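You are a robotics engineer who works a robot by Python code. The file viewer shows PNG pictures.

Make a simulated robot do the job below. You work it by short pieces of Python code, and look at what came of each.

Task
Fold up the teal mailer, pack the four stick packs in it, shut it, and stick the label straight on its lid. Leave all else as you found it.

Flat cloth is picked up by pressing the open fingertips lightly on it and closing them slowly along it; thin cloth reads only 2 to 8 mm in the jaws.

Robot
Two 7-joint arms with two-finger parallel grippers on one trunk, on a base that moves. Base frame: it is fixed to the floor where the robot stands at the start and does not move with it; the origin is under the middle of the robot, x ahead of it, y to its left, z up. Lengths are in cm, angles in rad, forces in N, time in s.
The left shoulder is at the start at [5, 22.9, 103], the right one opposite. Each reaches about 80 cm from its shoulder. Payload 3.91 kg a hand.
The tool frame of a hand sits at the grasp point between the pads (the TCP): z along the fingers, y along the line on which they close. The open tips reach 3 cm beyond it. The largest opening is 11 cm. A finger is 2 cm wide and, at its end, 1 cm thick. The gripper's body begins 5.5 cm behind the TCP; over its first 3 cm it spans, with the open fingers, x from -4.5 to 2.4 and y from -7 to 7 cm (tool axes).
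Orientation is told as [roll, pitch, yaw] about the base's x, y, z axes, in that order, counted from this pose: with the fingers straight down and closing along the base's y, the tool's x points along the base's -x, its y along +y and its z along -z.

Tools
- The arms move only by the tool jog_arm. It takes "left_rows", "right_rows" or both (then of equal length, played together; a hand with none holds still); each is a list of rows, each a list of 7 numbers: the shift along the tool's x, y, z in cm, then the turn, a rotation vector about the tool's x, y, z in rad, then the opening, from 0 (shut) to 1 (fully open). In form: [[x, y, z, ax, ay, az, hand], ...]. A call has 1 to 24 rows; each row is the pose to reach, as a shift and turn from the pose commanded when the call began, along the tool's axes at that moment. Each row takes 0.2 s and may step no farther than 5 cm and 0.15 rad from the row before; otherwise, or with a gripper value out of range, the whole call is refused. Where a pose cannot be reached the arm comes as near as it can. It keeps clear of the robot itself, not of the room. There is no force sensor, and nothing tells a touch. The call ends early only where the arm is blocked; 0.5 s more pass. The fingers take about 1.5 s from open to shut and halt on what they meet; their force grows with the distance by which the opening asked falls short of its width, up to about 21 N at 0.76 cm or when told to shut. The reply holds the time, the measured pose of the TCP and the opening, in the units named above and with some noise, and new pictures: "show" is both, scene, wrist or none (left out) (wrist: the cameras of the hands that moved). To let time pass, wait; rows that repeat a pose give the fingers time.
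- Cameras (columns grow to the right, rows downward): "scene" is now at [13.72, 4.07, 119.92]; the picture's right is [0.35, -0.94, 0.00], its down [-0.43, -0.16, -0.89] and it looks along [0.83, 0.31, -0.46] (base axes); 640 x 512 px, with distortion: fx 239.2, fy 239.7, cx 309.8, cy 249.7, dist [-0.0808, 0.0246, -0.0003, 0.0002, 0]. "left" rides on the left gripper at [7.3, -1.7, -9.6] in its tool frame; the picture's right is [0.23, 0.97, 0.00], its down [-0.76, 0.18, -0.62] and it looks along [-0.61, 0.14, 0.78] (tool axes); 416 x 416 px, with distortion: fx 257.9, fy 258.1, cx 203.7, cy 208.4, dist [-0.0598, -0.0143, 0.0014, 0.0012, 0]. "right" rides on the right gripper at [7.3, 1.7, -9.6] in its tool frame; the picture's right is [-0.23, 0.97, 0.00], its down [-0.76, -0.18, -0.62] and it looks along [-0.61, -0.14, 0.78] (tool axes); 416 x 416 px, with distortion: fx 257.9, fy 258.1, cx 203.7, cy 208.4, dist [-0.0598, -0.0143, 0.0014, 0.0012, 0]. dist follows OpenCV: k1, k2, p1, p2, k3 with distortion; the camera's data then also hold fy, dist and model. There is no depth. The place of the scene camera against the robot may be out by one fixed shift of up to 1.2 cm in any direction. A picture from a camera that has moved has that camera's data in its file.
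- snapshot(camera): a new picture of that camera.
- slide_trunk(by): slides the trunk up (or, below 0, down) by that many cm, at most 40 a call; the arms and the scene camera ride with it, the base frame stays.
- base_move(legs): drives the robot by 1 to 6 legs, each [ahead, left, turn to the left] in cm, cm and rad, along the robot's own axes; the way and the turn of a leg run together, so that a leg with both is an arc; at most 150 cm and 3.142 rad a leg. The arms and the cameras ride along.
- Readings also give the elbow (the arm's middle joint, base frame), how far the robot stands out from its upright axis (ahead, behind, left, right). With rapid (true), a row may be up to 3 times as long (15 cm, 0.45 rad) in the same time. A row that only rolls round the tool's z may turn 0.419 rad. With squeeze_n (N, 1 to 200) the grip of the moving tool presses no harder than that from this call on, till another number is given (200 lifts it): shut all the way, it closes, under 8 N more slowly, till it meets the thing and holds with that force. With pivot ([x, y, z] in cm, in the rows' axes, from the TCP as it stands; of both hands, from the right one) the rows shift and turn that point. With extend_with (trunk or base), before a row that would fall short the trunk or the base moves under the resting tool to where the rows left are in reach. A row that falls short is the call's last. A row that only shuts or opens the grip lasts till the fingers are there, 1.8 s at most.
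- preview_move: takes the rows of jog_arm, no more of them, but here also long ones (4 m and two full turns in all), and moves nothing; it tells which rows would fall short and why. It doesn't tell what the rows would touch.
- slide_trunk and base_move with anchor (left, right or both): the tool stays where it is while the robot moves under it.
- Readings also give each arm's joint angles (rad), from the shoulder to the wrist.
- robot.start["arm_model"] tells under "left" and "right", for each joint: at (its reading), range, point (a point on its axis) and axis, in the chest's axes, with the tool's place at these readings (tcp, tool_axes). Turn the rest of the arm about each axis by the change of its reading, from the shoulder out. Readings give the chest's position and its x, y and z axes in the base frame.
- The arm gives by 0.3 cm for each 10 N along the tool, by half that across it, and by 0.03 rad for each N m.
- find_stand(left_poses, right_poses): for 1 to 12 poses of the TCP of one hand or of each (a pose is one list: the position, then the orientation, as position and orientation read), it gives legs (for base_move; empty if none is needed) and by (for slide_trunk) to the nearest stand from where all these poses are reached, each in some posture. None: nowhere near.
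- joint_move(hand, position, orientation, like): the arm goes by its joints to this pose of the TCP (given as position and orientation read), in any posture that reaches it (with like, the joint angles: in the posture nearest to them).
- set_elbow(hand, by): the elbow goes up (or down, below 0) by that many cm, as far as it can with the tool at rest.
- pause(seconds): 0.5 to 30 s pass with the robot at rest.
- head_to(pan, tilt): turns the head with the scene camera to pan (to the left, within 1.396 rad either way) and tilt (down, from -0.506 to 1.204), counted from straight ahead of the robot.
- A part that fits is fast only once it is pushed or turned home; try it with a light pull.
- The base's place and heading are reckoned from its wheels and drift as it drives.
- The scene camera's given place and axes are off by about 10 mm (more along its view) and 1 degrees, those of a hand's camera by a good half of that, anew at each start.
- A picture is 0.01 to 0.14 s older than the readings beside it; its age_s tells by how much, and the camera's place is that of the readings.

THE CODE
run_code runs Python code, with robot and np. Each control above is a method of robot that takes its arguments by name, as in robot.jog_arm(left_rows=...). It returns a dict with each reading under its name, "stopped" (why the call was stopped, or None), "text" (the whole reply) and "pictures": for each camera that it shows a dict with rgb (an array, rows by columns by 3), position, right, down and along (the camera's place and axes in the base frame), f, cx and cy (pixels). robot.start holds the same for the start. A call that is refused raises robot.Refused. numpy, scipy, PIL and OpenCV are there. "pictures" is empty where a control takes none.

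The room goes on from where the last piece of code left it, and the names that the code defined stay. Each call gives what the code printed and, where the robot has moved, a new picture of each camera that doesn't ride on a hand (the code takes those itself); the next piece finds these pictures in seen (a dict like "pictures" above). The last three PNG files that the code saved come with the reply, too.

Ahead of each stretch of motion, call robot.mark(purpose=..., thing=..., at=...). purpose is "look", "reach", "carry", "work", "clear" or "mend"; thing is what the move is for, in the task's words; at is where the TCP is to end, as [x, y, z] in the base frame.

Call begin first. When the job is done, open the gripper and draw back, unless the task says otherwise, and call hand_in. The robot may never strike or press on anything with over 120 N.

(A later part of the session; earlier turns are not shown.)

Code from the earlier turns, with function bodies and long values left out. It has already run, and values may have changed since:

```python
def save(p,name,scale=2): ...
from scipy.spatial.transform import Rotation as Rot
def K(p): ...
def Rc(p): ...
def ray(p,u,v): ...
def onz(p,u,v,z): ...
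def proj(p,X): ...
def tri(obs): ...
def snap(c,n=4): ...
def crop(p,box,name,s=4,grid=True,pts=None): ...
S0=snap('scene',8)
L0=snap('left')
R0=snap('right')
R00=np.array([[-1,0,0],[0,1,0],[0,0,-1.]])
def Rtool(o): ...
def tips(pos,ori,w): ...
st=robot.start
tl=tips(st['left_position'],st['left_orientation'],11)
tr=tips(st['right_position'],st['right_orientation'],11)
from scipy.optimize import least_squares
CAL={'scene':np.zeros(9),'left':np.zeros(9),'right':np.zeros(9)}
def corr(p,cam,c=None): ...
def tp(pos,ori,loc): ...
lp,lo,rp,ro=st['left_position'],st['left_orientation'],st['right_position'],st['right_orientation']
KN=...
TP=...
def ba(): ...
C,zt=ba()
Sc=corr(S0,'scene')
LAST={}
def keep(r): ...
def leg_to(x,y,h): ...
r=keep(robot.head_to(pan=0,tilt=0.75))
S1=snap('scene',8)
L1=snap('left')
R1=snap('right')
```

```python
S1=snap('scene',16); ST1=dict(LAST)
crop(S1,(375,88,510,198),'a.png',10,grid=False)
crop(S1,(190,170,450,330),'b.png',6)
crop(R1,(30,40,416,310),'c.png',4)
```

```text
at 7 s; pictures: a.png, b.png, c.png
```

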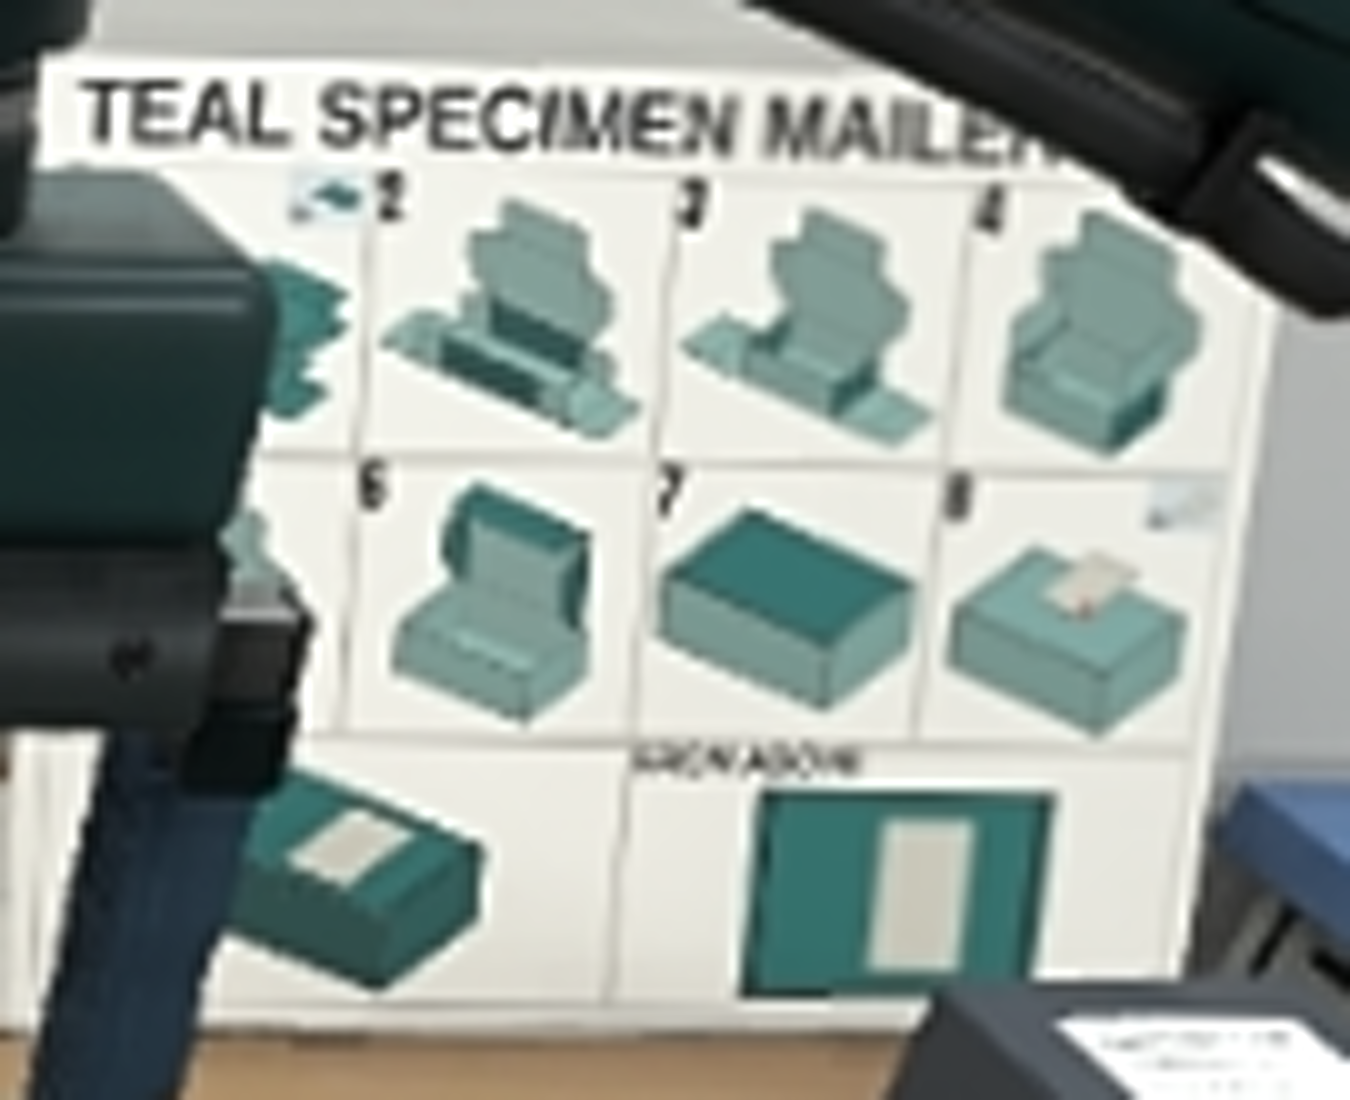

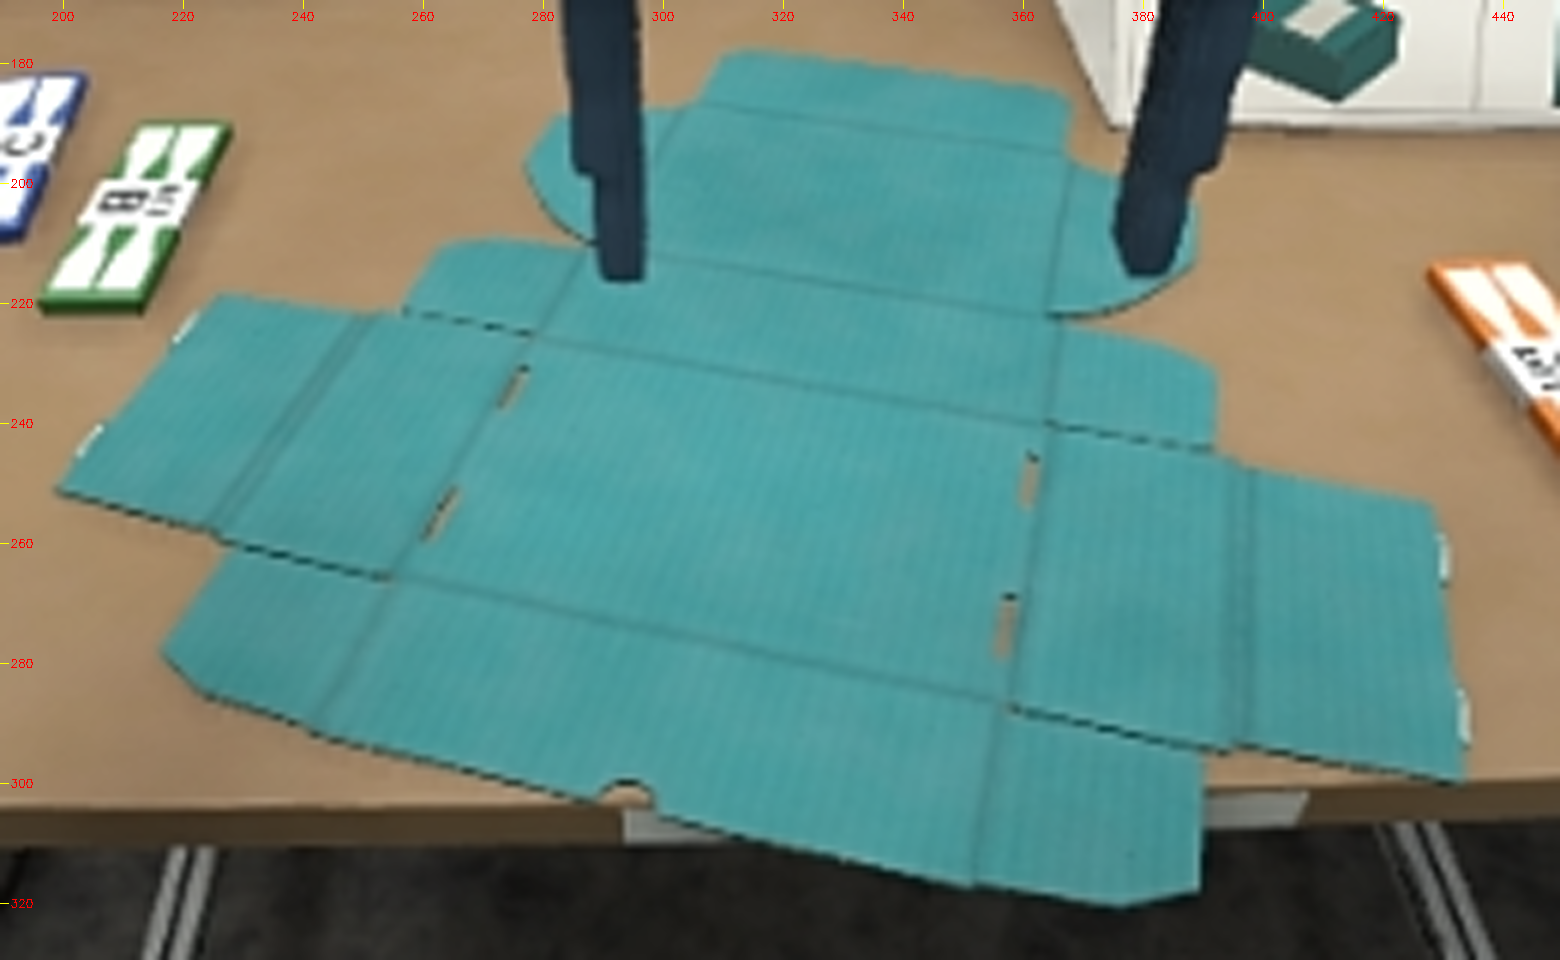

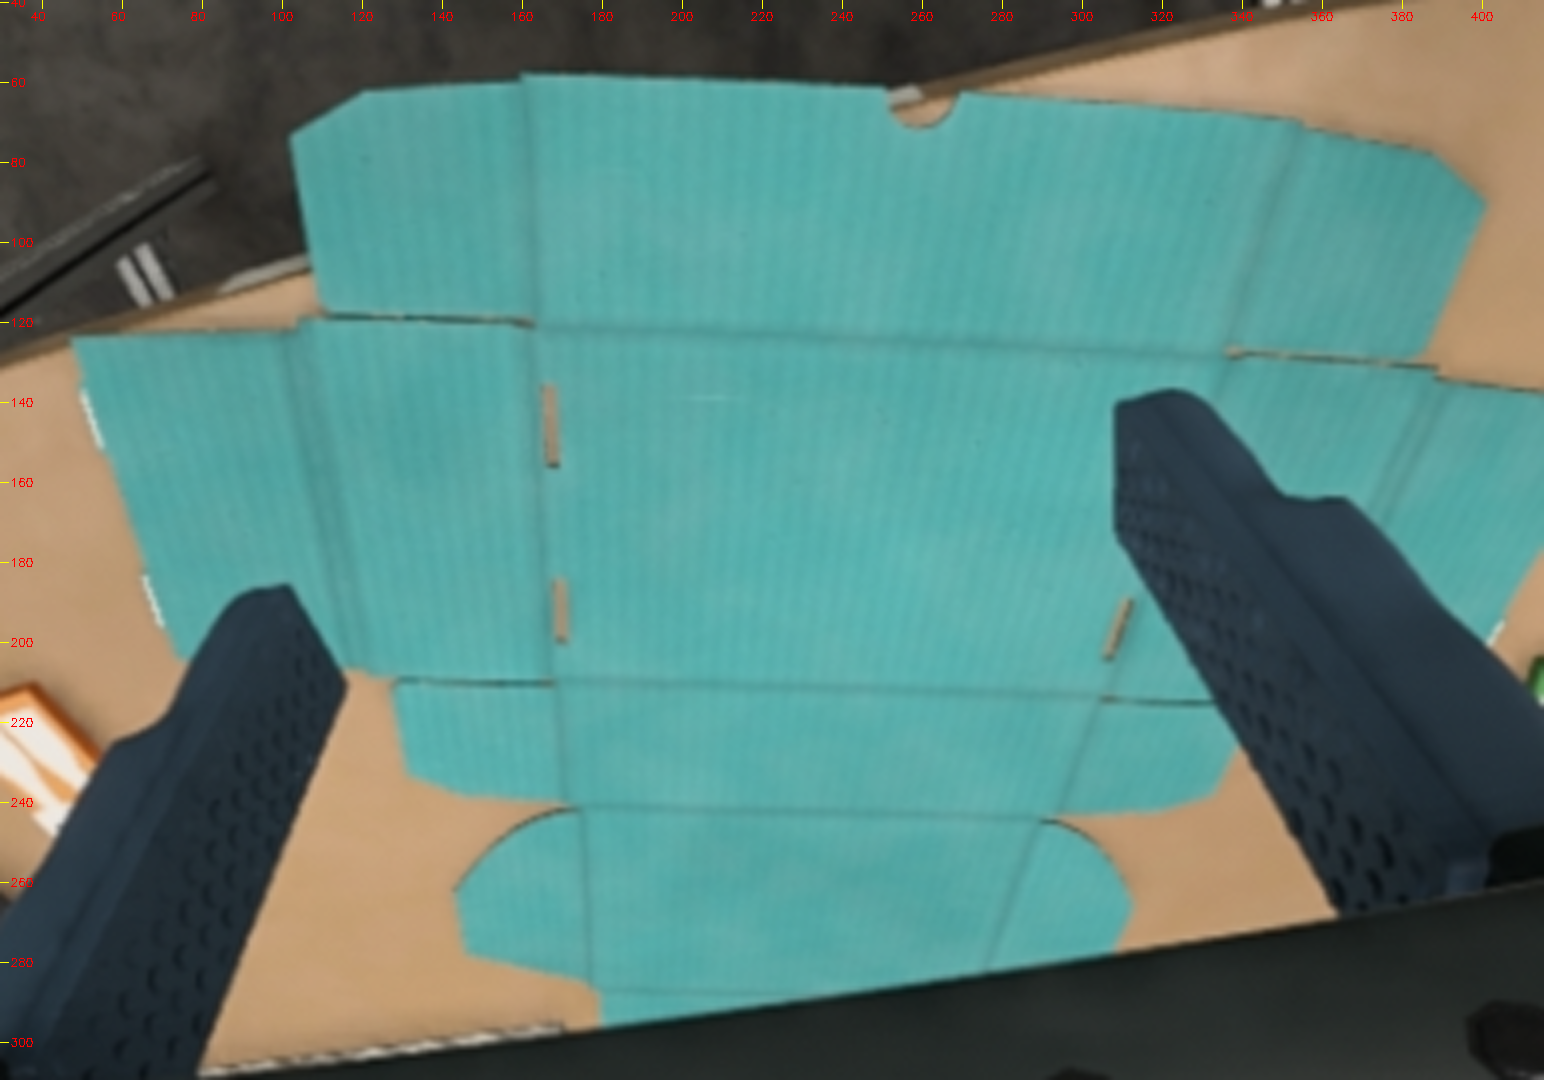

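```python
crop(L1,(0,10,320,280),'a.png',5)
crop(S1,(0,120,240,330),'b.png',6)
crop(S1,(410,170,620,320),'c.png',7)
```

```text
at 7 s; pictures: a.png, b.png, c.png
```

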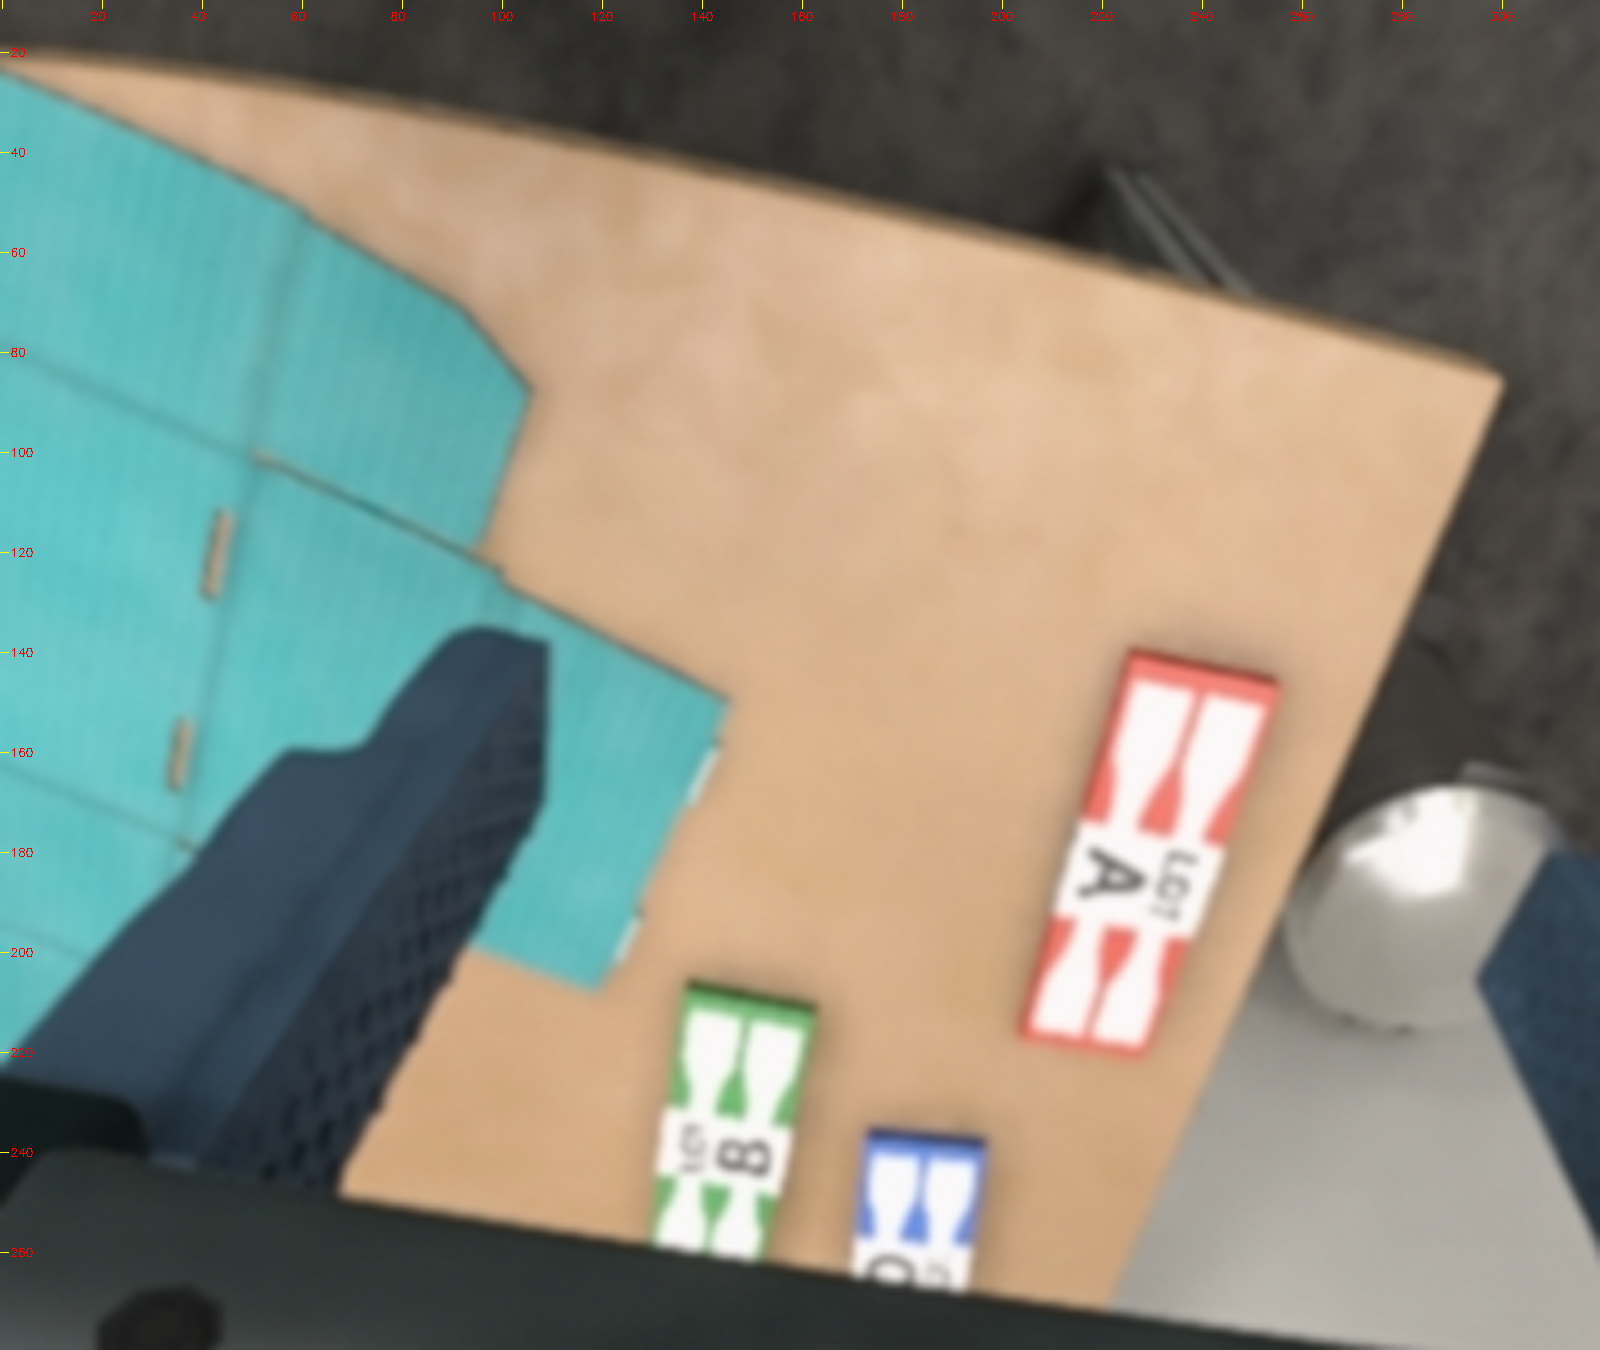

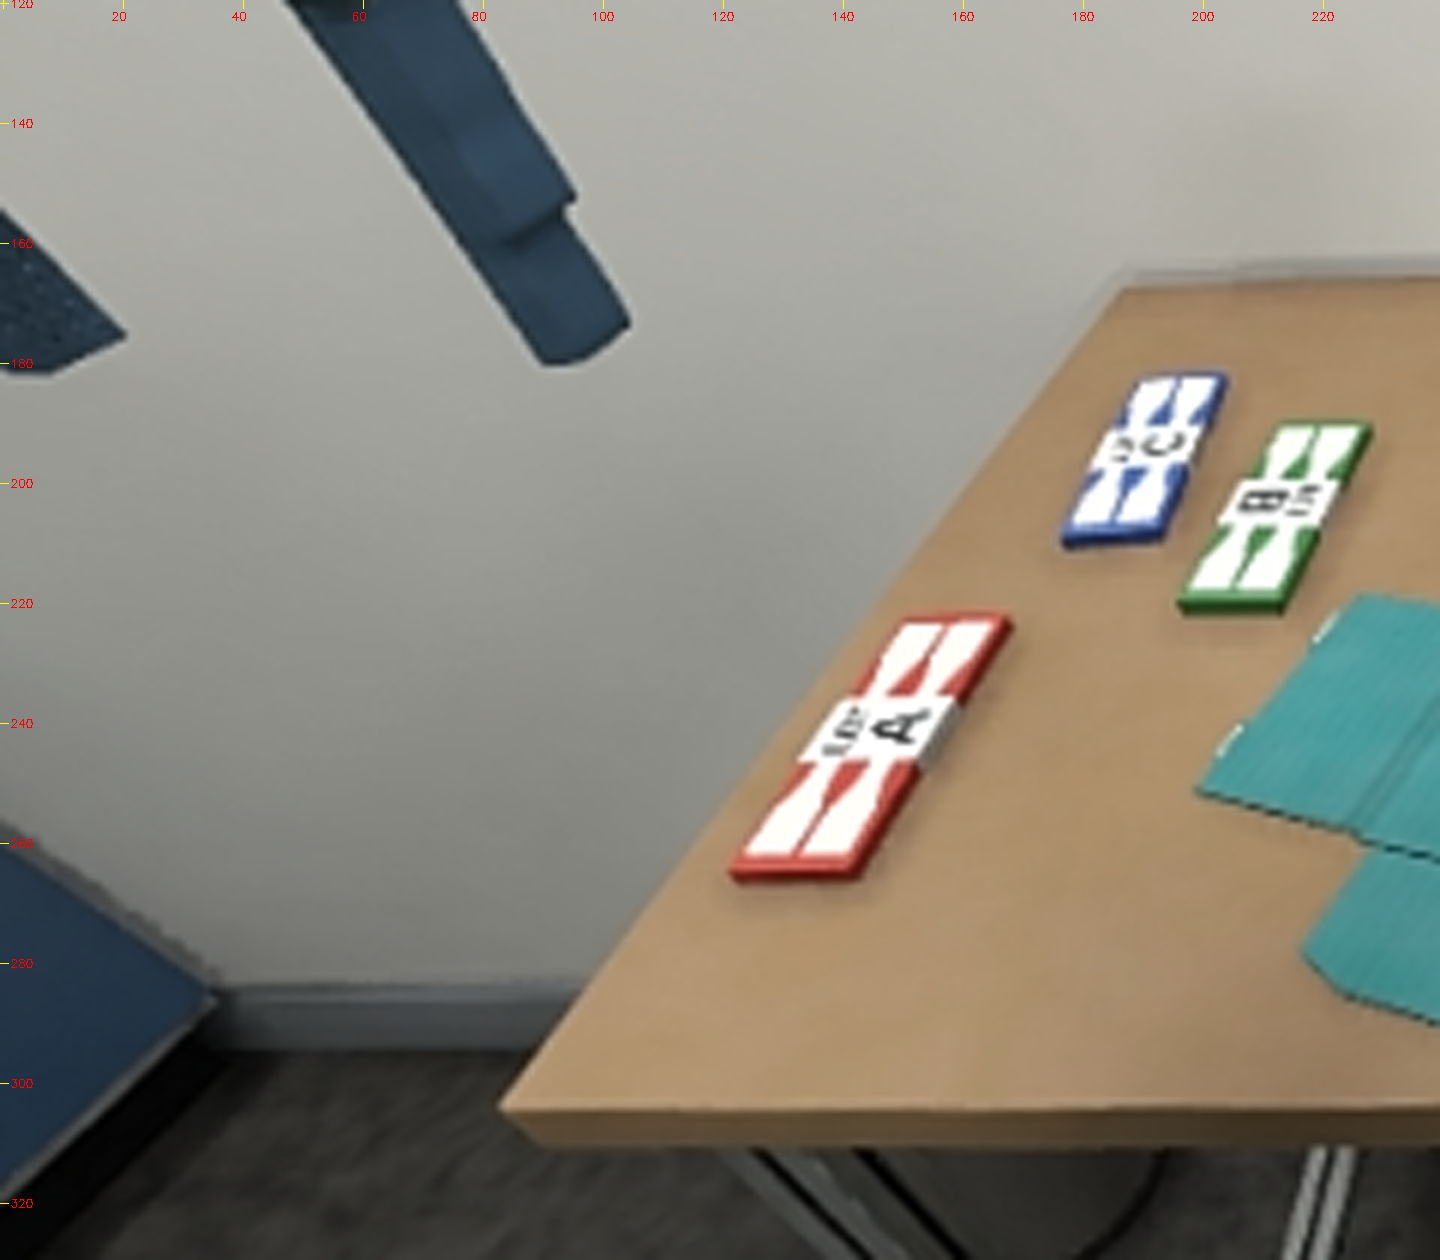

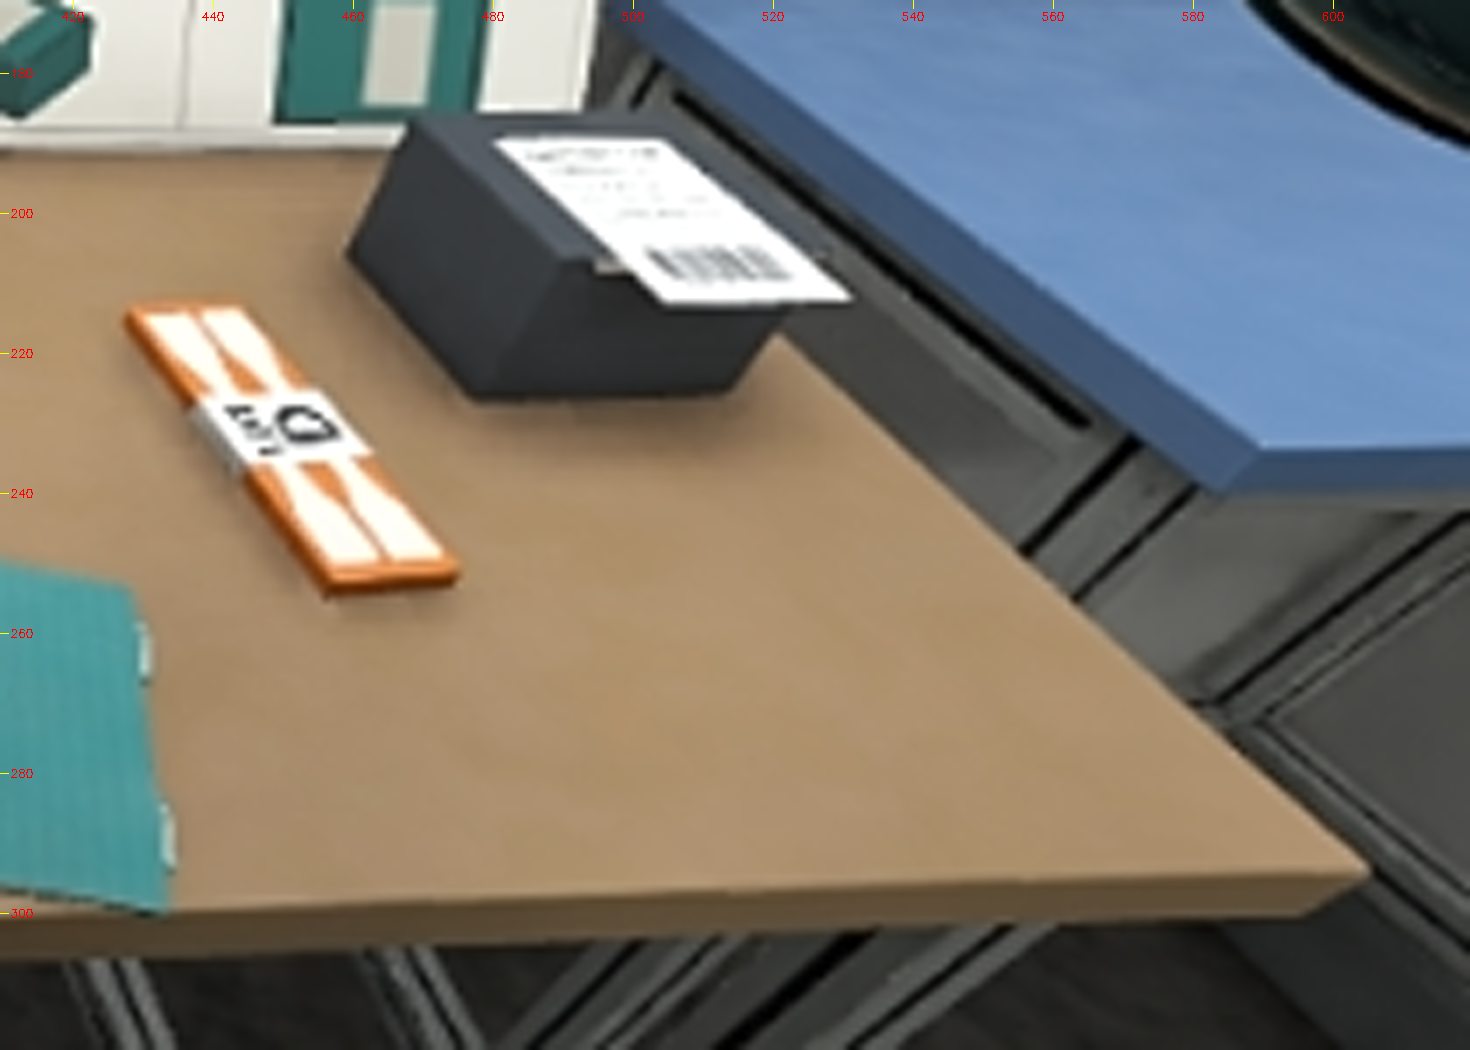

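```python
def cv_(x0,y0,s): return lambda X,Y:(x0+X/s-.5,y0+Y/s-.5)
a=cv_(190,170,6);b=cv_(30,40,4);c=cv_(0,10,5);d0=cv_(180,170,5);e0=cv_(100,160,4)
OB=[]
def add(p,cam,f,D,stand):
    for n,(l,r_) in D.items():
        if l: OB.append((p,cam,n,1,f(*l),stand))
        if r_: OB.append((p,cam,n,-1,f(*r_),stand))
add(S1,'scene',a,dict(cf=((390,578),(1008,706)),cb=((533,336),(1050,424)),sf=((441,513),(1006,627)),sb=((514,387),(1030,479)),wf=((55,489),(1465,780)),wb=((218,294),(1433,504)),
 fw=((313,733),(975,887)),eA=((161,651),(1200,889)),eB=((202,694),(1122,907)),stp=((214,538),(1235,751)),lh=(None,(1048,316)),lf=((685,104),(1067,155)),dw=((524,164),(1194,266)),df=((556,115),None),
 be=((402,311),(1216,448)),bA=((440,248),(1217,367)),tk=((725,50),(1071,95))),1)
add(R1,'right',b,dict(cf=((1228,354),(533,325)),cb=((1102,698),(553,683)),sf=(None,(551,426)),sb=((1119,629),(561,611)),wf=(None,(72,339)),wb=(None,(178,660)),fw=((1303,121),(521,73)),
 eA=((1488,205),(290,139)),eB=((1435,153),(364,91)),stp=((1438,367),(299,319)),lh=((1041,820),(581,808)),dw=((1133,903),(455,892)),df=(None,(466,953)),lf=(None,(594,986)),be=(None,(394,682)),bA=((1215,793),(409,774))),1)
add(L1,'left',c,dict(cf=((255,457),None),sf=((217,555),None),sb=((180,755),None),wf=((731,700),None),wb=((600,992),None),fw=((307,210),None),eA=((532,391),None),eB=((463,308),None),stp=((502,571),None)),1)
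add(S0,'scene',d0,dict(cf=((528,360),(820,537)),cb=((716,292),(1014,427)),sf=((581,345),(863,501)),sb=((681,308),(964,445)),wf=((407,280),(1130,708)),wb=((568,231),(1291,566)),eA=((389,370),(849,664)),lh=((796,262),None)),0)
add(R0,'right',e0,dict(wf=(None,(600,194)),wb=(None,(447,490)),stp=(None,(867,238))),0)
OB.append((L0,'left','eA',-1,(2,132.5),0))
names=sorted(set(o[2] for o in OB))
lp1,lo1,rp1,ro1=[ST1[k] for k in('left_position','left_orientation','right_position','right_orientation')]
bb=cv_(0,120,6);cc=cv_(410,170,7)
KN1=KN+[(S1,'scene',tp(rp1,ro1,[1,6.5,3]),*a(597,280)),(S1,'scene',tp(rp1,ro1,[1,5.5,3]),*a(645,280)),(S1,'scene',tp(rp1,ro1,[1,-5.5,3]),*a(1127,276)),(S1,'scene',tp(rp1,ro1,[1,-6.5,3]),*a(1171,276)),
 (S1,'scene',tp(lp1,lo1,[1,-5.5,3]),*bb(543,366)),(S1,'scene',tp(lp1,lo1,[-1,-6.5,3]),*bb(632,323)),(S1,'scene',tp(lp1,lo1,[-1,5.5,3]),*bb(128,336))]
def R2(t): return np.array([[np.cos(t),-np.sin(t)],[np.sin(t),np.cos(t)]])
TC=[(S1,'scene',0,bb(498,1106)),(L1,'left',0,c(1503,381)),(S1,'scene',1,cc(1370,871))]
def un(x): return {'scene':x[:9],'left':np.r_[x[9:15],0,0,0],'right':np.r_[x[15:21],0,0,0]}
def f(x):
    C=un(x);z=x[21];r=[]
    for p,cm,X,u,v in KN1: r+=list((proj(corr(p,cm,C[cm]),X)[0]-[u,v])/(1.2 if cm=='scene' else 2.0))
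    for p,cm,n,sd,uv,stn in OB:
        i=32+2*names.index(n); ps=x[22:25]+(0 if stn else x[25:28])
        X=np.r_[ps[:2]+R2(ps[2])@[x[i],sd*x[i+1]],z]
        r+=list((proj(corr(p,cm,C[cm]),X)[0]-uv)/.6)
    for p,cm,i,uv in TC: r+=list((proj(corr(p,cm,C[cm]),np.r_[x[28+2*i:30+2*i],z-.15])[0]-uv)/.7)
    r+=[(x[32+2*names.index('cf')]+x[32+2*names.index('cb')])*100]
    r+=list(x[25:28]/[1,1,.015])
    r+=list(x[:9]/np.array([.6,.6,.9,.012,.012,.012,.5,.5,.5]))
    r+=list(x[9:21]/np.array([.35,.35,.5,.008,.008,.008]*2))
    return np.array(r)
x0=np.r_[np.zeros(21),85,74.4,20.6,-.525,0,0,0,72,73,43,-43,np.zeros(2*len(names))]
for j,n in enumerate(names):
    o=[o for o in OB if o[2]==n][0]; X=onz(corr(o[0],o[1]),*o[4],85); q=R2(.525)@(X[:2]-[74.4,20.6]); x0[32+2*j:34+2*j]=q[0],abs(q[1])
s=least_squares(f,x0,loss='soft_l1'); x=s.x; cov=np.linalg.inv(s.jac.T@s.jac); sd=np.sqrt(np.diag(cov))
print('z',x[21],sd[21],'pose',np.round(x[22:25],3).tolist(),sd[22:25],'odo',x[25:28],'cost',s.cost,len(s.fun)); print(s.fun)
with np.printoptions(precision=4): print(un(x)); print(sd[:21])
print('table',x[28:32],np.arctan2(x[30]-x[28],x[29]-x[31]),np.hypot(x[30]-x[28],x[29]-x[31]))
BM={n:x[32+2*j:34+2*j] for j,n in enumerate(names)}; print(BM)
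CAL.update(un(x)); BA1=x.copy()
```

```text
z 85.62073815580914 0.22363854216418208 pose [73.127, 19.237, -0.532] [0.19 0.1  0.  ] odo [0.51 1.29 0.01] cost 74.30684559237613 251
[  0.75   0.42   0.08   0.58  -0.66   0.43  -0.03   0.2   -0.63  -0.49  -0.16   0.01   0.13  -0.09   0.57   0.29   0.55   0.18   0.47  -0.17  -0.12
  -0.79  -0.04   0.04   0.    -0.58   0.06   0.39   0.44   0.16  -1.41   0.13  -1.11  -0.8    0.28  -0.15  -0.25  -0.23  -0.22  -0.33  -0.35  -0.37
  -0.96  -0.21   0.26  -0.36  -0.04  -0.7    1.18   0.11   0.05  -0.09   0.09  -0.06   0.22  -0.03   0.52   0.59   0.25  -0.21   0.08   0.45   0.07
   0.37  -0.18   0.78   0.11   0.16   0.37  -0.11   0.03  -0.48  -0.79   0.02   0.13   0.21   0.14   0.26   0.06  -0.87  -0.41  -0.08   0.15  -0.28
   0.2    0.82  -1.03   0.15   0.05  -0.13   0.58  -0.01   0.63   0.44  -0.06  -0.39  -0.19  -1.21  -0.01  -0.46  -0.78  -0.18  -1.13   0.13   0.37
  -0.74   0.11   0.77   0.06  -0.     0.05   0.04   0.07   0.13  -0.92  -0.32   0.95   0.11   0.36   0.03  -0.01   0.03  -0.32  -0.12   0.12   0.35
  -0.02  -0.27   0.04  -0.21  -0.17  -0.28  -0.03   0.53  -1.51  -0.28   0.76  -0.21  -0.24   0.11   0.09  -0.08  -0.07   0.54  -0.99  -0.28   0.29
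  -0.43  -0.23   0.09   0.77   0.28   0.51  -0.95   0.04  -0.24   0.09   0.03  -0.14   0.23  -0.42   0.03  -0.38  -0.19  -0.07   0.15   0.26   0.12
   0.31   0.52   0.76   0.44   0.56  -0.28  -0.27  -0.11  -0.44   0.31   0.14  -0.21   0.81   0.18   0.14   0.16  -0.56  -0.45   0.46   0.06  -0.52
  -0.08   0.33   0.17  -0.25   0.52  -0.13   0.53  -0.2    0.5   -0.05  -0.43  -0.42   0.02   0.06  -0.17   0.02  -0.39  -0.17  -7.02  -0.31   0.3
   2.88   1.79   0.29   1.86  -0.01  -0.08   0.57   0.88 -33.33  -3.47   0.35   0.16   0.23   0.05  -0.    -0.     0.     0.51   1.29   0.41  -2.15
   0.09   0.92   2.16  -0.72  -1.09   0.64  -0.22  -1.01  -2.04  -0.52   0.19   0.12  -2.35  -0.94   0.41  -1.1    1.66   0.94   0.52  -0.99]
{'scene': array([-1.2877,  0.0556,  0.8249,  0.026 , -0.0086, -0.0131,  0.3186, -0.1082, -0.5025]), 'left': array([-0.7134, -0.1829,  0.0958,  0.001 , -0.0188, -0.0075,  0.    ,  0.    ,  0.    ]), 'right': array([ 0.1445, -0.3835,  0.83  ,  0.0075,  0.0042, -0.0079,  0.    ,  0.    ,  0.    ])}
[0.2712 0.4143 0.3057 0.0027 0.0031 0.0019 0.134  0.269  0.5    0.1175 0.099  0.1363 0.0047 0.0049 0.0039 0.0746 0.0847 0.1046 0.0037 0.0029 0.0025]
table [ 71.6   71.49  42.84 -40.13] -0.25215805259761503 115.26153602612565
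{'bA': array([13.57, 19.15]), 'be': array([ 8.07, 19.01]), 'cb': array([ 7.86, 12.05]), 'cf': array([-7.86, 12.08]), 'df': array([27.29, 17.92]), 'dw': array([21.91, 17.85]), 'eA': array([-13.62,  19.16]), 'eB': array([-14.99,  16.71]), 'fw': array([-15.51,  11.96]), 'lf': array([30.16, 10.93]), 'lh': array([15.58, 11.17]), 'sb': array([ 4.07, 11.56]), 'sf': array([-4.13, 11.57]), 'stp': array([-7.89, 20.06]), 'tk': array([36.98, 10.46]), 'wb': array([ 7.11, 28.24]), 'wf': array([-7.13, 28.23])}
at 7 s; pictures: none, as the robot has not moved
```

```python
OB[-1]=(L0,'left','eB',-1,(2,132.5),0)
s=least_squares(f,BA1,loss='soft_l1'); x=s.x; sd=np.sqrt(np.diag(np.linalg.inv(s.jac.T@s.jac)))
print('z',x[21],sd[21],'pose',np.round(x[22:25],3).tolist(),'cost',s.cost,np.abs(s.fun).max())
CAL.update(un(x)); BA1=x.copy(); BM={n:x[32+2*j:34+2*j] for j,n in enumerate(names)}
with np.printoptions(precision=4): print(CAL)
# table frame W
WF={}
def setW(o,h): WF['o']=np.array(o,float); WF['h']=h; WF['R']=Rot.from_euler('z',h).as_matrix()
h=np.arctan2(x[30]-x[28],x[29]-x[31]); vd=np.array([-np.sin(h),np.cos(h)])
o2=x[28:30]+vd*((np.array(LAST['robot x, y, heading'][:2])-x[28:30])@vd)
setW([*o2,x[21]-0.2],h)
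def B(p): return WF['o']+np.array(p,float)@WF['R'].T
def Wp(p): return (np.array(p,float)-WF['o'])@WF['R']
print(WF,'box',Wp([*x[22:24],x[21]]),x[24]-h,'robot',Wp([*LAST['robot x, y, heading'][:2],0]))
def camW(p,cam):
    q=corr(p,cam); q['position']=Wp(q['position'])
    for k in('right','down','along'): q[k]=q[k]@WF['R']
    return q
def look(c,n=4):
    p=snap(c,n); q=camW(p,c); q['raw']=p; return q
def meas(hd): return Wp(LAST[hd+'_position']),WF['R'].T@Rtool(LAST[hd+'_orientation'])
CMD={}
def sync(hd,g=None):
    p,R=meas(hd); CMD[hd]=(p,R,g if g is not None else CMD[hd][2])
sync('left',1.);sync('right',1.)
def rx(a): return Rot.from_euler('x',a,degrees=True).as_matrix()
def ry(a): return Rot.from_euler('y',a,degrees=True).as_matrix()
def rz(a): return Rot.from_euler('z',a,degrees=True).as_matrix()
# kinematics
AM=robot.start['arm_model']
def fk(hd,q):
    m=AM[hd];R=np.eye(3);t=np.zeros(3);pts=[];ax=[]
    for i in range(7):
        a=np.array(m['axis'][i]);a=a/np.linalg.norm(a);p=np.array(m['point'][i])
        pts.append(R@p+t);ax.append(R@a)
        Ri=Rot.from_rotvec(a*(q[i]-m['at'][i])).as_matrix()
        t=t+R@(p-Ri@p);R=R@Ri
    return R@np.array(m['tcp'])+t,R@np.array(m['tool_axes']).T,np.array(pts),np.array(ax)
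def chest():
    return Wp(LAST['chest position']),WF['R'].T@np.array(LAST['chest axes']).T
def fkW(hd,q):
    cp,cR=chest();p,R,pts,ax=fk(hd,q);return cp+cR@p,cR@R,cp+pts@cR.T
def ik(hd,p,R,q0,it=60):
    cp,cR=chest();pt=cR.T@(p-cp);Rt=cR.T@R;q=np.array(q0,float);rg=np.array(AM[hd]['range'])
    for k in range(it):
        P,Q,pts,ax=fk(hd,q);e=np.r_[(pt-P)/20,Rot.from_matrix(Rt@Q.T).as_rotvec()]
        if np.abs(e).max()<1e-4:break
        J=np.r_[np.cross(ax,P-pts).T/20,ax.T]
        mg=np.minimum(q-rg[:,0],rg[:,1]-q);Wi=np.diag(np.clip(mg/.5,.02,1))
        dq=Wi@J.T@np.linalg.solve(J@Wi@J.T+1e-4*np.eye(6),e);dq*=min(1,.2/np.abs(dq).max())
        q=np.clip(q+dq,rg[:,0]+.02,rg[:,1]-.02)
    return q,np.abs(e).max()
for hd in('left','right'): print(fkW(hd,LAST[hd+'_joint angles'])[0],meas(hd)[0])
def ang(Ra,Rb): return np.linalg.norm(Rot.from_matrix(Ra.T@Rb).as_rotvec())
def seg(a,b,n=None,dp=3.,dr=.13,piv=(0,0,0)):
    piv=np.array(piv,float)
    if n is None: n=int(max(1,np.ceil(max((np.linalg.norm(b[0]-a[0]))/dp,ang(a[1],b[1])/dr))))
    rv=Rot.from_matrix(a[1].T@b[1]).as_rotvec();out=[]
    pa=a[0]+a[1]@piv;pb=b[0]+b[1]@piv
    for i in range(1,n+1):
        t=i/n;R=a[1]@Rot.from_rotvec(rv*t).as_matrix()
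        out.append((pa+(pb-pa)*t-R@piv,R,a[2]+(b[2]-a[2])*t))
    return out
def path(a,*wps,**k):
    out=[]
    for w in wps: out+=seg(a,w,**k);a=w
    return out
def pose(pt,R,g,loc=(0,0,0)): return (np.array(pt,float)-R@np.array(loc,float),R,g)
def rows(hd,ps):
    p0,R0_,_=CMD[hd]
    return [[*map(float,R0_.T@(p-p0)),*map(float,Rot.from_matrix(R0_.T@R).as_rotvec()),float(np.clip(g,0,1))] for p,R,g in ps]
def prev(L=None,R=None):
    kw={}
    for hd,ps in(('left',L),('right',R)):
        if ps:
            if len(ps)>24: ps=[ps[i] for i in np.linspace(0,len(ps)-1,24).round().astype(int)]
            kw[hd+'_rows']=rows(hd,ps)
    if len(kw)==2:
        n=max(map(len,kw.values()))
        for k in kw: kw[k]=kw[k]+[kw[k][-1]]*(n-len(kw[k]))
    print(robot.preview_move(**kw)['text'])
def sim(hd,ps,q=None,every=4):
    q=LAST[hd+'_joint angles'] if q is None else q
    for i,(p,R,g) in enumerate(ps):
        q,e=ik(hd,p,R,q)
        if i%every==0 or i==len(ps)-1 or e>1e-3:
            pts=fkW(hd,q)[2];print(i,'err %.3f'%e,q,'elb',pts[3].round(),'wr',pts[5].round())
    return q
def report():
    for hd in('left','right'):
        p,R=meas(hd);print(hd,'tcp',p,'dev',p-CMD[hd][0],'rot',np.degrees(Rot.from_matrix(R@CMD[hd][1].T).as_rotvec()),'w',LAST[hd+'_gripper_width'],'q',LAST[hd+'_joint angles'],'elb',Wp(LAST[hd+'_elbow']).round())
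    print('clock',LAST['clock'],'chest',chest()[0])
def go(L=None,R=None,rep=True,**kw):
    T={k:list(v) for k,v in(('left',L),('right',R)) if v}
    n=max(map(len,T.values()))
    for k in T: T[k]+=[T[k][-1]]*(n-len(T[k]))
    nc=-(-n//24);m=-(-n//nc)
    for i in range(0,n,m):
        r=keep(robot.jog_arm(**{hd+'_rows':rows(hd,ps[i:i+m]) for hd,ps in T.items()},**kw))
        for hd,ps in T.items(): CMD[hd]=ps[i:i+m][-1]
        if r['stopped']: print('STOPPED at chunk',i,r['text']);report();return False
    if rep: report()
    return True
def mark(pu,th,p): robot.mark(purpose=pu,thing=th,at=[float(v) for v in B(p)])
```

```text
z 86.00068165169561 0.16910628457455112 pose [72.867, 19.399, -0.531] cost 34.1907000823734 7.185199771562149
{'scene': array([-1.3127,  0.0321,  0.7602,  0.0256, -0.0063, -0.0125,  0.4153, -0.2356, -0.6061]), 'left': array([-0.6448, -0.1011,  0.1858, -0.0058, -0.0141, -0.0039,  0.    ,  0.    ,  0.    ]), 'right': array([ 0.1014, -0.367 ,  0.7647,  0.0058,  0.0015, -0.0077,  0.    ,  0.    ,  0.    ])}
{'o': array([59.02, 23.24, 85.8 ]), 'h': np.float64(-0.2510795205354501), 'R': array([[ 0.97,  0.25,  0.  ],
       [-0.25,  0.97, -0.  ],
       [-0.  ,  0.  ,  1.  ]])} box [14.37 -0.28  0.2 ] -0.2801283803210732 robot [-41.37  -0.   -85.8 ]
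[ 2.02 35.4  30.77] [ 1.91 35.27 30.79]
[ 0.16 -3.11 25.44] [ 0.02 -3.09 25.56]
at 7 s; pictures: none, as the robot has not moved
```

```python
def HR(yaw,tilt,side=0): return rz(yaw)@rx(side)@ry(-tilt)@R00
BOX=dict(c=np.array([14.37,-.28,0]),a=np.degrees(-.280))
def bx(u,v,z=0): return BOX['c']+rz(BOX['a'])@np.array([u,v,z],float)
pR0=pose(bx(-6.3,0,3.0),HR(BOX['a'],10),1,(1,0,3))
pR1=pose([-2.8,0,0],HR(0,10),1,(1,0,3))
pR2=pose([5.5,-2,0],HR(0,35),1,(1,0,3))
q=sim('right',path(CMD['right'],pR0,pR1,pR2))
prev(R=path(CMD['right'],pR0,pR1,pR2))
pL0=pose([12,27,14],HR(90,-45),0,(0,0,3))
pL1=pose([16,21,.3],HR(90,-55),0,(-1,0,3))
pL2=pose([16,11,.3],HR(90,-55),0,(-1,0,3))
pL3=pose([15,10,5],HR(90,-65),1,(0,0,3))
q=sim('left',path(CMD['left'],pL0,pL1,pL2,pL3))
prev(L=path(CMD['left'],pL0,pL1,pL2,pL3))
```

```text
0 err 0.000 [ 1.72  0.3  -1.34  1.64 -1.42  1.83 -1.73] elb [ -7. -30.  34.] wr [ 1. -2. 42.]
4 err 0.000 [ 1.55  0.23 -1.44  1.55 -1.7   1.69 -1.66] elb [ -6. -28.  29.] wr [ 3.  0. 32.]
8 err 0.000 [ 1.42  0.19 -1.55  1.54 -1.89  1.56 -1.59] elb [ -6. -27.  25.] wr [ 3.  2. 24.]
12 err 0.000 [ 1.39  0.3  -1.64  1.9  -2.06  1.52 -1.52] elb [ -7. -30.  24.] wr [-6. -1. 21.]
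15 err 0.000 [ 1.41  0.34 -1.75  1.92 -2.41  1.46 -1.45] elb [ -7. -32.  24.] wr [-6. -2. 19.]
every row is in reach
0 err 0.000 [-0.46  2.31  0.57  1.56  2.28 -1.58  0.47] elb [-25.  45.  48.] wr [ 3. 36. 49.]
4 err 0.000 [-0.66  2.35  0.56  1.39  2.5  -1.54  0.76] elb [-21.  44.  46.] wr [ 8. 38. 44.]
8 err 0.000 [-0.85  2.34  0.6   1.27  2.7  -1.46  1.06] elb [-18.  44.  43.] wr [11. 41. 38.]
12 err 0.000 [-1.05  2.29  0.71  1.23  2.83 -1.3   1.39] elb [-17.  45.  39.] wr [12. 42. 31.]
14 err 0.097 [-1.13  2.29  0.79  1.2   2.84 -1.22  1.44] elb [-16.  45.  37.] wr [13. 42. 29.]
15 err 0.253 [-1.13  2.31  0.81  1.18  2.84 -1.18  1.4 ] elb [-16.  45.  37.] wr [13. 41. 30.]
16 err 0.412 [-1.13  2.33  0.83  1.16  2.84 -1.15  1.36] elb [-15.  44.  37.] wr [14. 41. 31.]
17 err 0.572 [-1.13  2.34  0.85  1.15  2.84 -1.12  1.33] elb [-15.  44.  38.] wr [14. 40. 32.]
18 err 0.733 [-1.13  2.36  0.87  1.14  2.84 -1.09  1.29] elb [-15.  44.  38.] wr [14. 39. 33.]
19 err 0.894 [-1.13  2.37  0.89  1.14  2.84 -1.06  1.26] elb [-15.  43.  38.] wr [15. 38. 33.]
20 err 0.895 [-1.13  2.39  0.9   1.18  2.84 -1.    1.28] elb [-14.  43.  38.] wr [15. 36. 33.]
21 err 0.901 [-1.13  2.42  0.91  1.22  2.84 -0.94  1.31] elb [-14.  42.  38.] wr [15. 33. 33.]
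22 err 0.912 [-1.13  2.46  0.93  1.25  2.84 -0.89  1.34] elb [-13.  41.  39.] wr [15. 31. 33.]
23 err 0.927 [-1.13  2.49  0.94  1.28  2.84 -0.84  1.38] elb [-12.  40.  39.] wr [15. 28. 33.]
24 err 0.935 [-1.13  2.44  1.    1.31  2.84 -0.85  1.35] elb [-13.  41.  39.] wr [14. 29. 34.]
25 err 0.946 [-1.13  2.39  1.06  1.35  2.84 -0.87  1.32] elb [-14.  43.  38.] wr [13. 30. 35.]
left hand would fall short: row 14, 15, 16, 17, 18, 19, 20, 21, 22, 23, 24 (row 14: joint 1, 5 at its end (1 is at the shoulder); short by 0.6 cm and 0.017 rad; another posture of the arm reaches the last pose; with extend_with the robot looks for a place from which the rows are in reach)
at 7 s; pictures: scene
```

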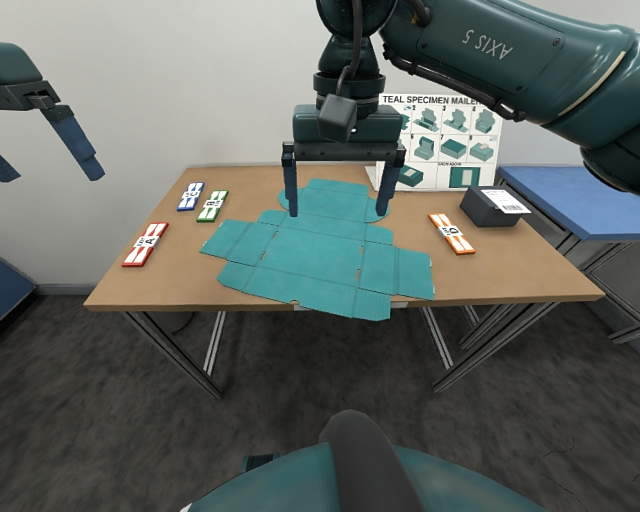

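```python
def sols(hd,ps,n=80):
    rg=np.array(AM[hd]['range']);rs=np.random.RandomState(0);out=[]
    for i in range(n):
        q,e=ik(hd,ps[0],ps[1],rs.uniform(rg[:,0],rg[:,1]),150)
        if e<1e-3: out.append((np.minimum(q-rg[:,0],rg[:,1]-q).min(),q,fkW(hd,q)[2][3]))
    out.sort(key=lambda t:-t[0]);return out
for m,q,e in sols('left',pL1)[:25]: print(round(m,2),q,e.round())
qr=np.array(LAST['right_joint angles'])
for sg in ([1,1,-1,1,-1,1,-1],[1,1,1,1,1,1,1],[1,1,-1,1,-1,-1,-1]): print(sg,fk('left',qr*sg)[0],fk('right',qr)[0])
```

```text
0.78 [ 1.37  0.72 -1.77  0.9  -0.45  1.23 -1.77] [-12.  42.  24.]
0.75 [ 1.29  0.73 -1.59  0.9  -0.6   1.26 -1.71] [-13.  42.  22.]
0.7 [ 1.19  0.72 -1.35  0.9  -0.78  1.31 -1.64] [-13.  42.  20.]
0.58 [ 1.03  0.66 -0.96  0.9  -1.09  1.42 -1.56] [-14.  40.  17.]
0.58 [ 1.02  0.66 -0.96  0.9   2.05 -1.43  1.58] [-14.  40.  17.]
0.57 [ 1.02  0.66 -0.93  0.9  -1.11  1.43 -1.56] [-14.  40.  17.]
0.57 [ 1.15  0.71 -1.27  0.9   2.29 -1.33  1.52] [-13.  41.  20.]
0.56 [ 1.    0.65 -0.9   0.9   2.   -1.45  1.59] [-14.  40.  16.]
0.56 [ 1.    0.65 -0.89  0.9   2.   -1.45  1.59] [-14.  40.  16.]
0.53 [ 0.97  0.63 -0.8   0.9  -1.21  1.48 -1.54] [-14.  40.  16.]
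0.49 [ 0.94  0.6  -0.7   0.9  -1.3   1.52 -1.52] [-14.  39.  15.]
0.38 [ 0.87  0.51 -0.44  0.9   1.62 -1.63  1.64] [-14.  37.  13.]
0.36 [ 1.55  0.66 -2.2   0.9  -0.08  1.19 -1.93] [-11.  40.  27.]
0.3 [ 0.84  0.43 -0.25  0.9  -1.7   1.71 -1.51] [-14.  35.  12.]
0.27 [ 0.83  0.4  -0.19  0.9   1.39 -1.74  1.63] [-14.  35.  11.]
0.24 [ 1.56 -0.07  2.22  0.9  -1.32 -1.77  0.74] [-5. 22. 27.]
0.21 [ 0.82  0.35 -0.07  0.9  -1.88  1.8  -1.53] [-13.  33.  11.]
0.19 [ 1.51 -0.1   2.1   0.9  -1.2  -1.82  0.75] [-5. 21. 26.]
0.18 [ 0.82  0.31  0.01  0.9  -1.96  1.83 -1.54] [-13.  32.  11.]
0.16 [ 0.82  0.29  0.05  0.9   1.15 -1.85  1.59] [-13.  32.  10.]
0.15 [ 1.48 -0.11  2.02  0.9  -1.12 -1.86  0.77] [-5. 21. 25.]
0.11 [ 0.83  0.23  0.17  0.9  -2.13  1.9  -1.58] [-13.  30.  10.]
0.1 [ 1.43 -0.13  1.9   0.9  -1.   -1.9   0.8 ] [-6. 20. 24.]
0.1 [ 1.43 -0.13  1.9   0.9  -1.   -1.91  0.8 ] [-6. 20. 24.]
0.09 [ 0.83  0.22  0.21  0.9   0.97 -1.92  1.55] [-13.  30.  10.]
[1, 1, -1, 1, -1, 1, -1] [23.43 59.79 -7.31] [41.57 -2.83 -3.68]
[1, 1, 1, 1, 1, 1, 1] [41.57  2.83 -3.68] [41.57 -2.83 -3.68]
[1, 1, -1, 1, -1, -1, -1] [26.44 54.45 28.61] [41.57 -2.83 -3.68]
at 7 s; pictures: none, as the robot has not moved
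```

```python
def jm(hd,ps,like):
    o=Rot.from_matrix(WF['R']@ps[1]@R00.T).as_euler('xyz')
    r=keep(robot.joint_move(hand=hd,position=[float(v) for v in B(ps[0])],orientation=[float(v) for v in o],like=[float(v) for v in like]))
    CMD[hd]=(ps[0],ps[1],CMD[hd][2]);print(r['stopped']);report()
pL0=pose([13,27,10],HR(90,-50),1,(0,0,3))
q,e=ik('left',pL0[0],pL0[1],[1.4,.7,-1.6,1.0,-.6,1.3,-1.7]);print(q,e)
mark('reach','teal mailer',pL0[0]); jm('left',pL0,q)
mark('reach','teal mailer',pR0[0]); go(R=path(CMD['right'],pR0))
S2=look('scene');L2=look('left');R2_=look('right');ST2=dict(LAST)
save(S2,'a.png');crop(L2,(0,0,416,320),'b.png',3);crop(R2_,(0,0,416,320),'c.png',3)
```

```text
[ 1.51  0.96 -1.65  1.12 -0.66  1.36 -1.56] 4.700068748313413e-05
None
left tcp [12.97 29.43 11.91] dev [-0.03  0.14 -0.02] rot [-0.02  0.   -0.04] w 11.0 q [1.468, 0.956, -1.564, 1.117, -0.712, 1.382, -1.538] elb [-16.  47.  27.]
right tcp [ 0.02 -3.1  25.56] dev [ 0.   -0.01  0.  ] rot [0. 0. 0.] w 10.98 q [1.77, 0.314, -1.321, 1.644, -1.351, 1.861, -1.754] elb [ -7. -31.  35.]
clock 12.4 chest [-41.45  -0.05  29.01]
left tcp [12.97 29.44 11.92] dev [-0.03  0.15 -0.01] rot [-0.02 -0.07  0.05] w 11.0 q [1.464, 0.955, -1.566, 1.115, -0.712, 1.379, -1.541] elb [-17.  47.  27.]
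right tcp [9.14 1.48 5.95] dev [ 0.38  0.15 -0.18] rot [-0.12  0.19  0.03] w 10.98 q [1.534, 0.127, -1.667, 1.368, -1.759, 1.459, -1.604] elb [ -5. -25.  28.]
clock 14.5 chest [-41.41  -0.11  29.3 ]
at 14 s; pictures: scene, a.png, b.png, c.png
```

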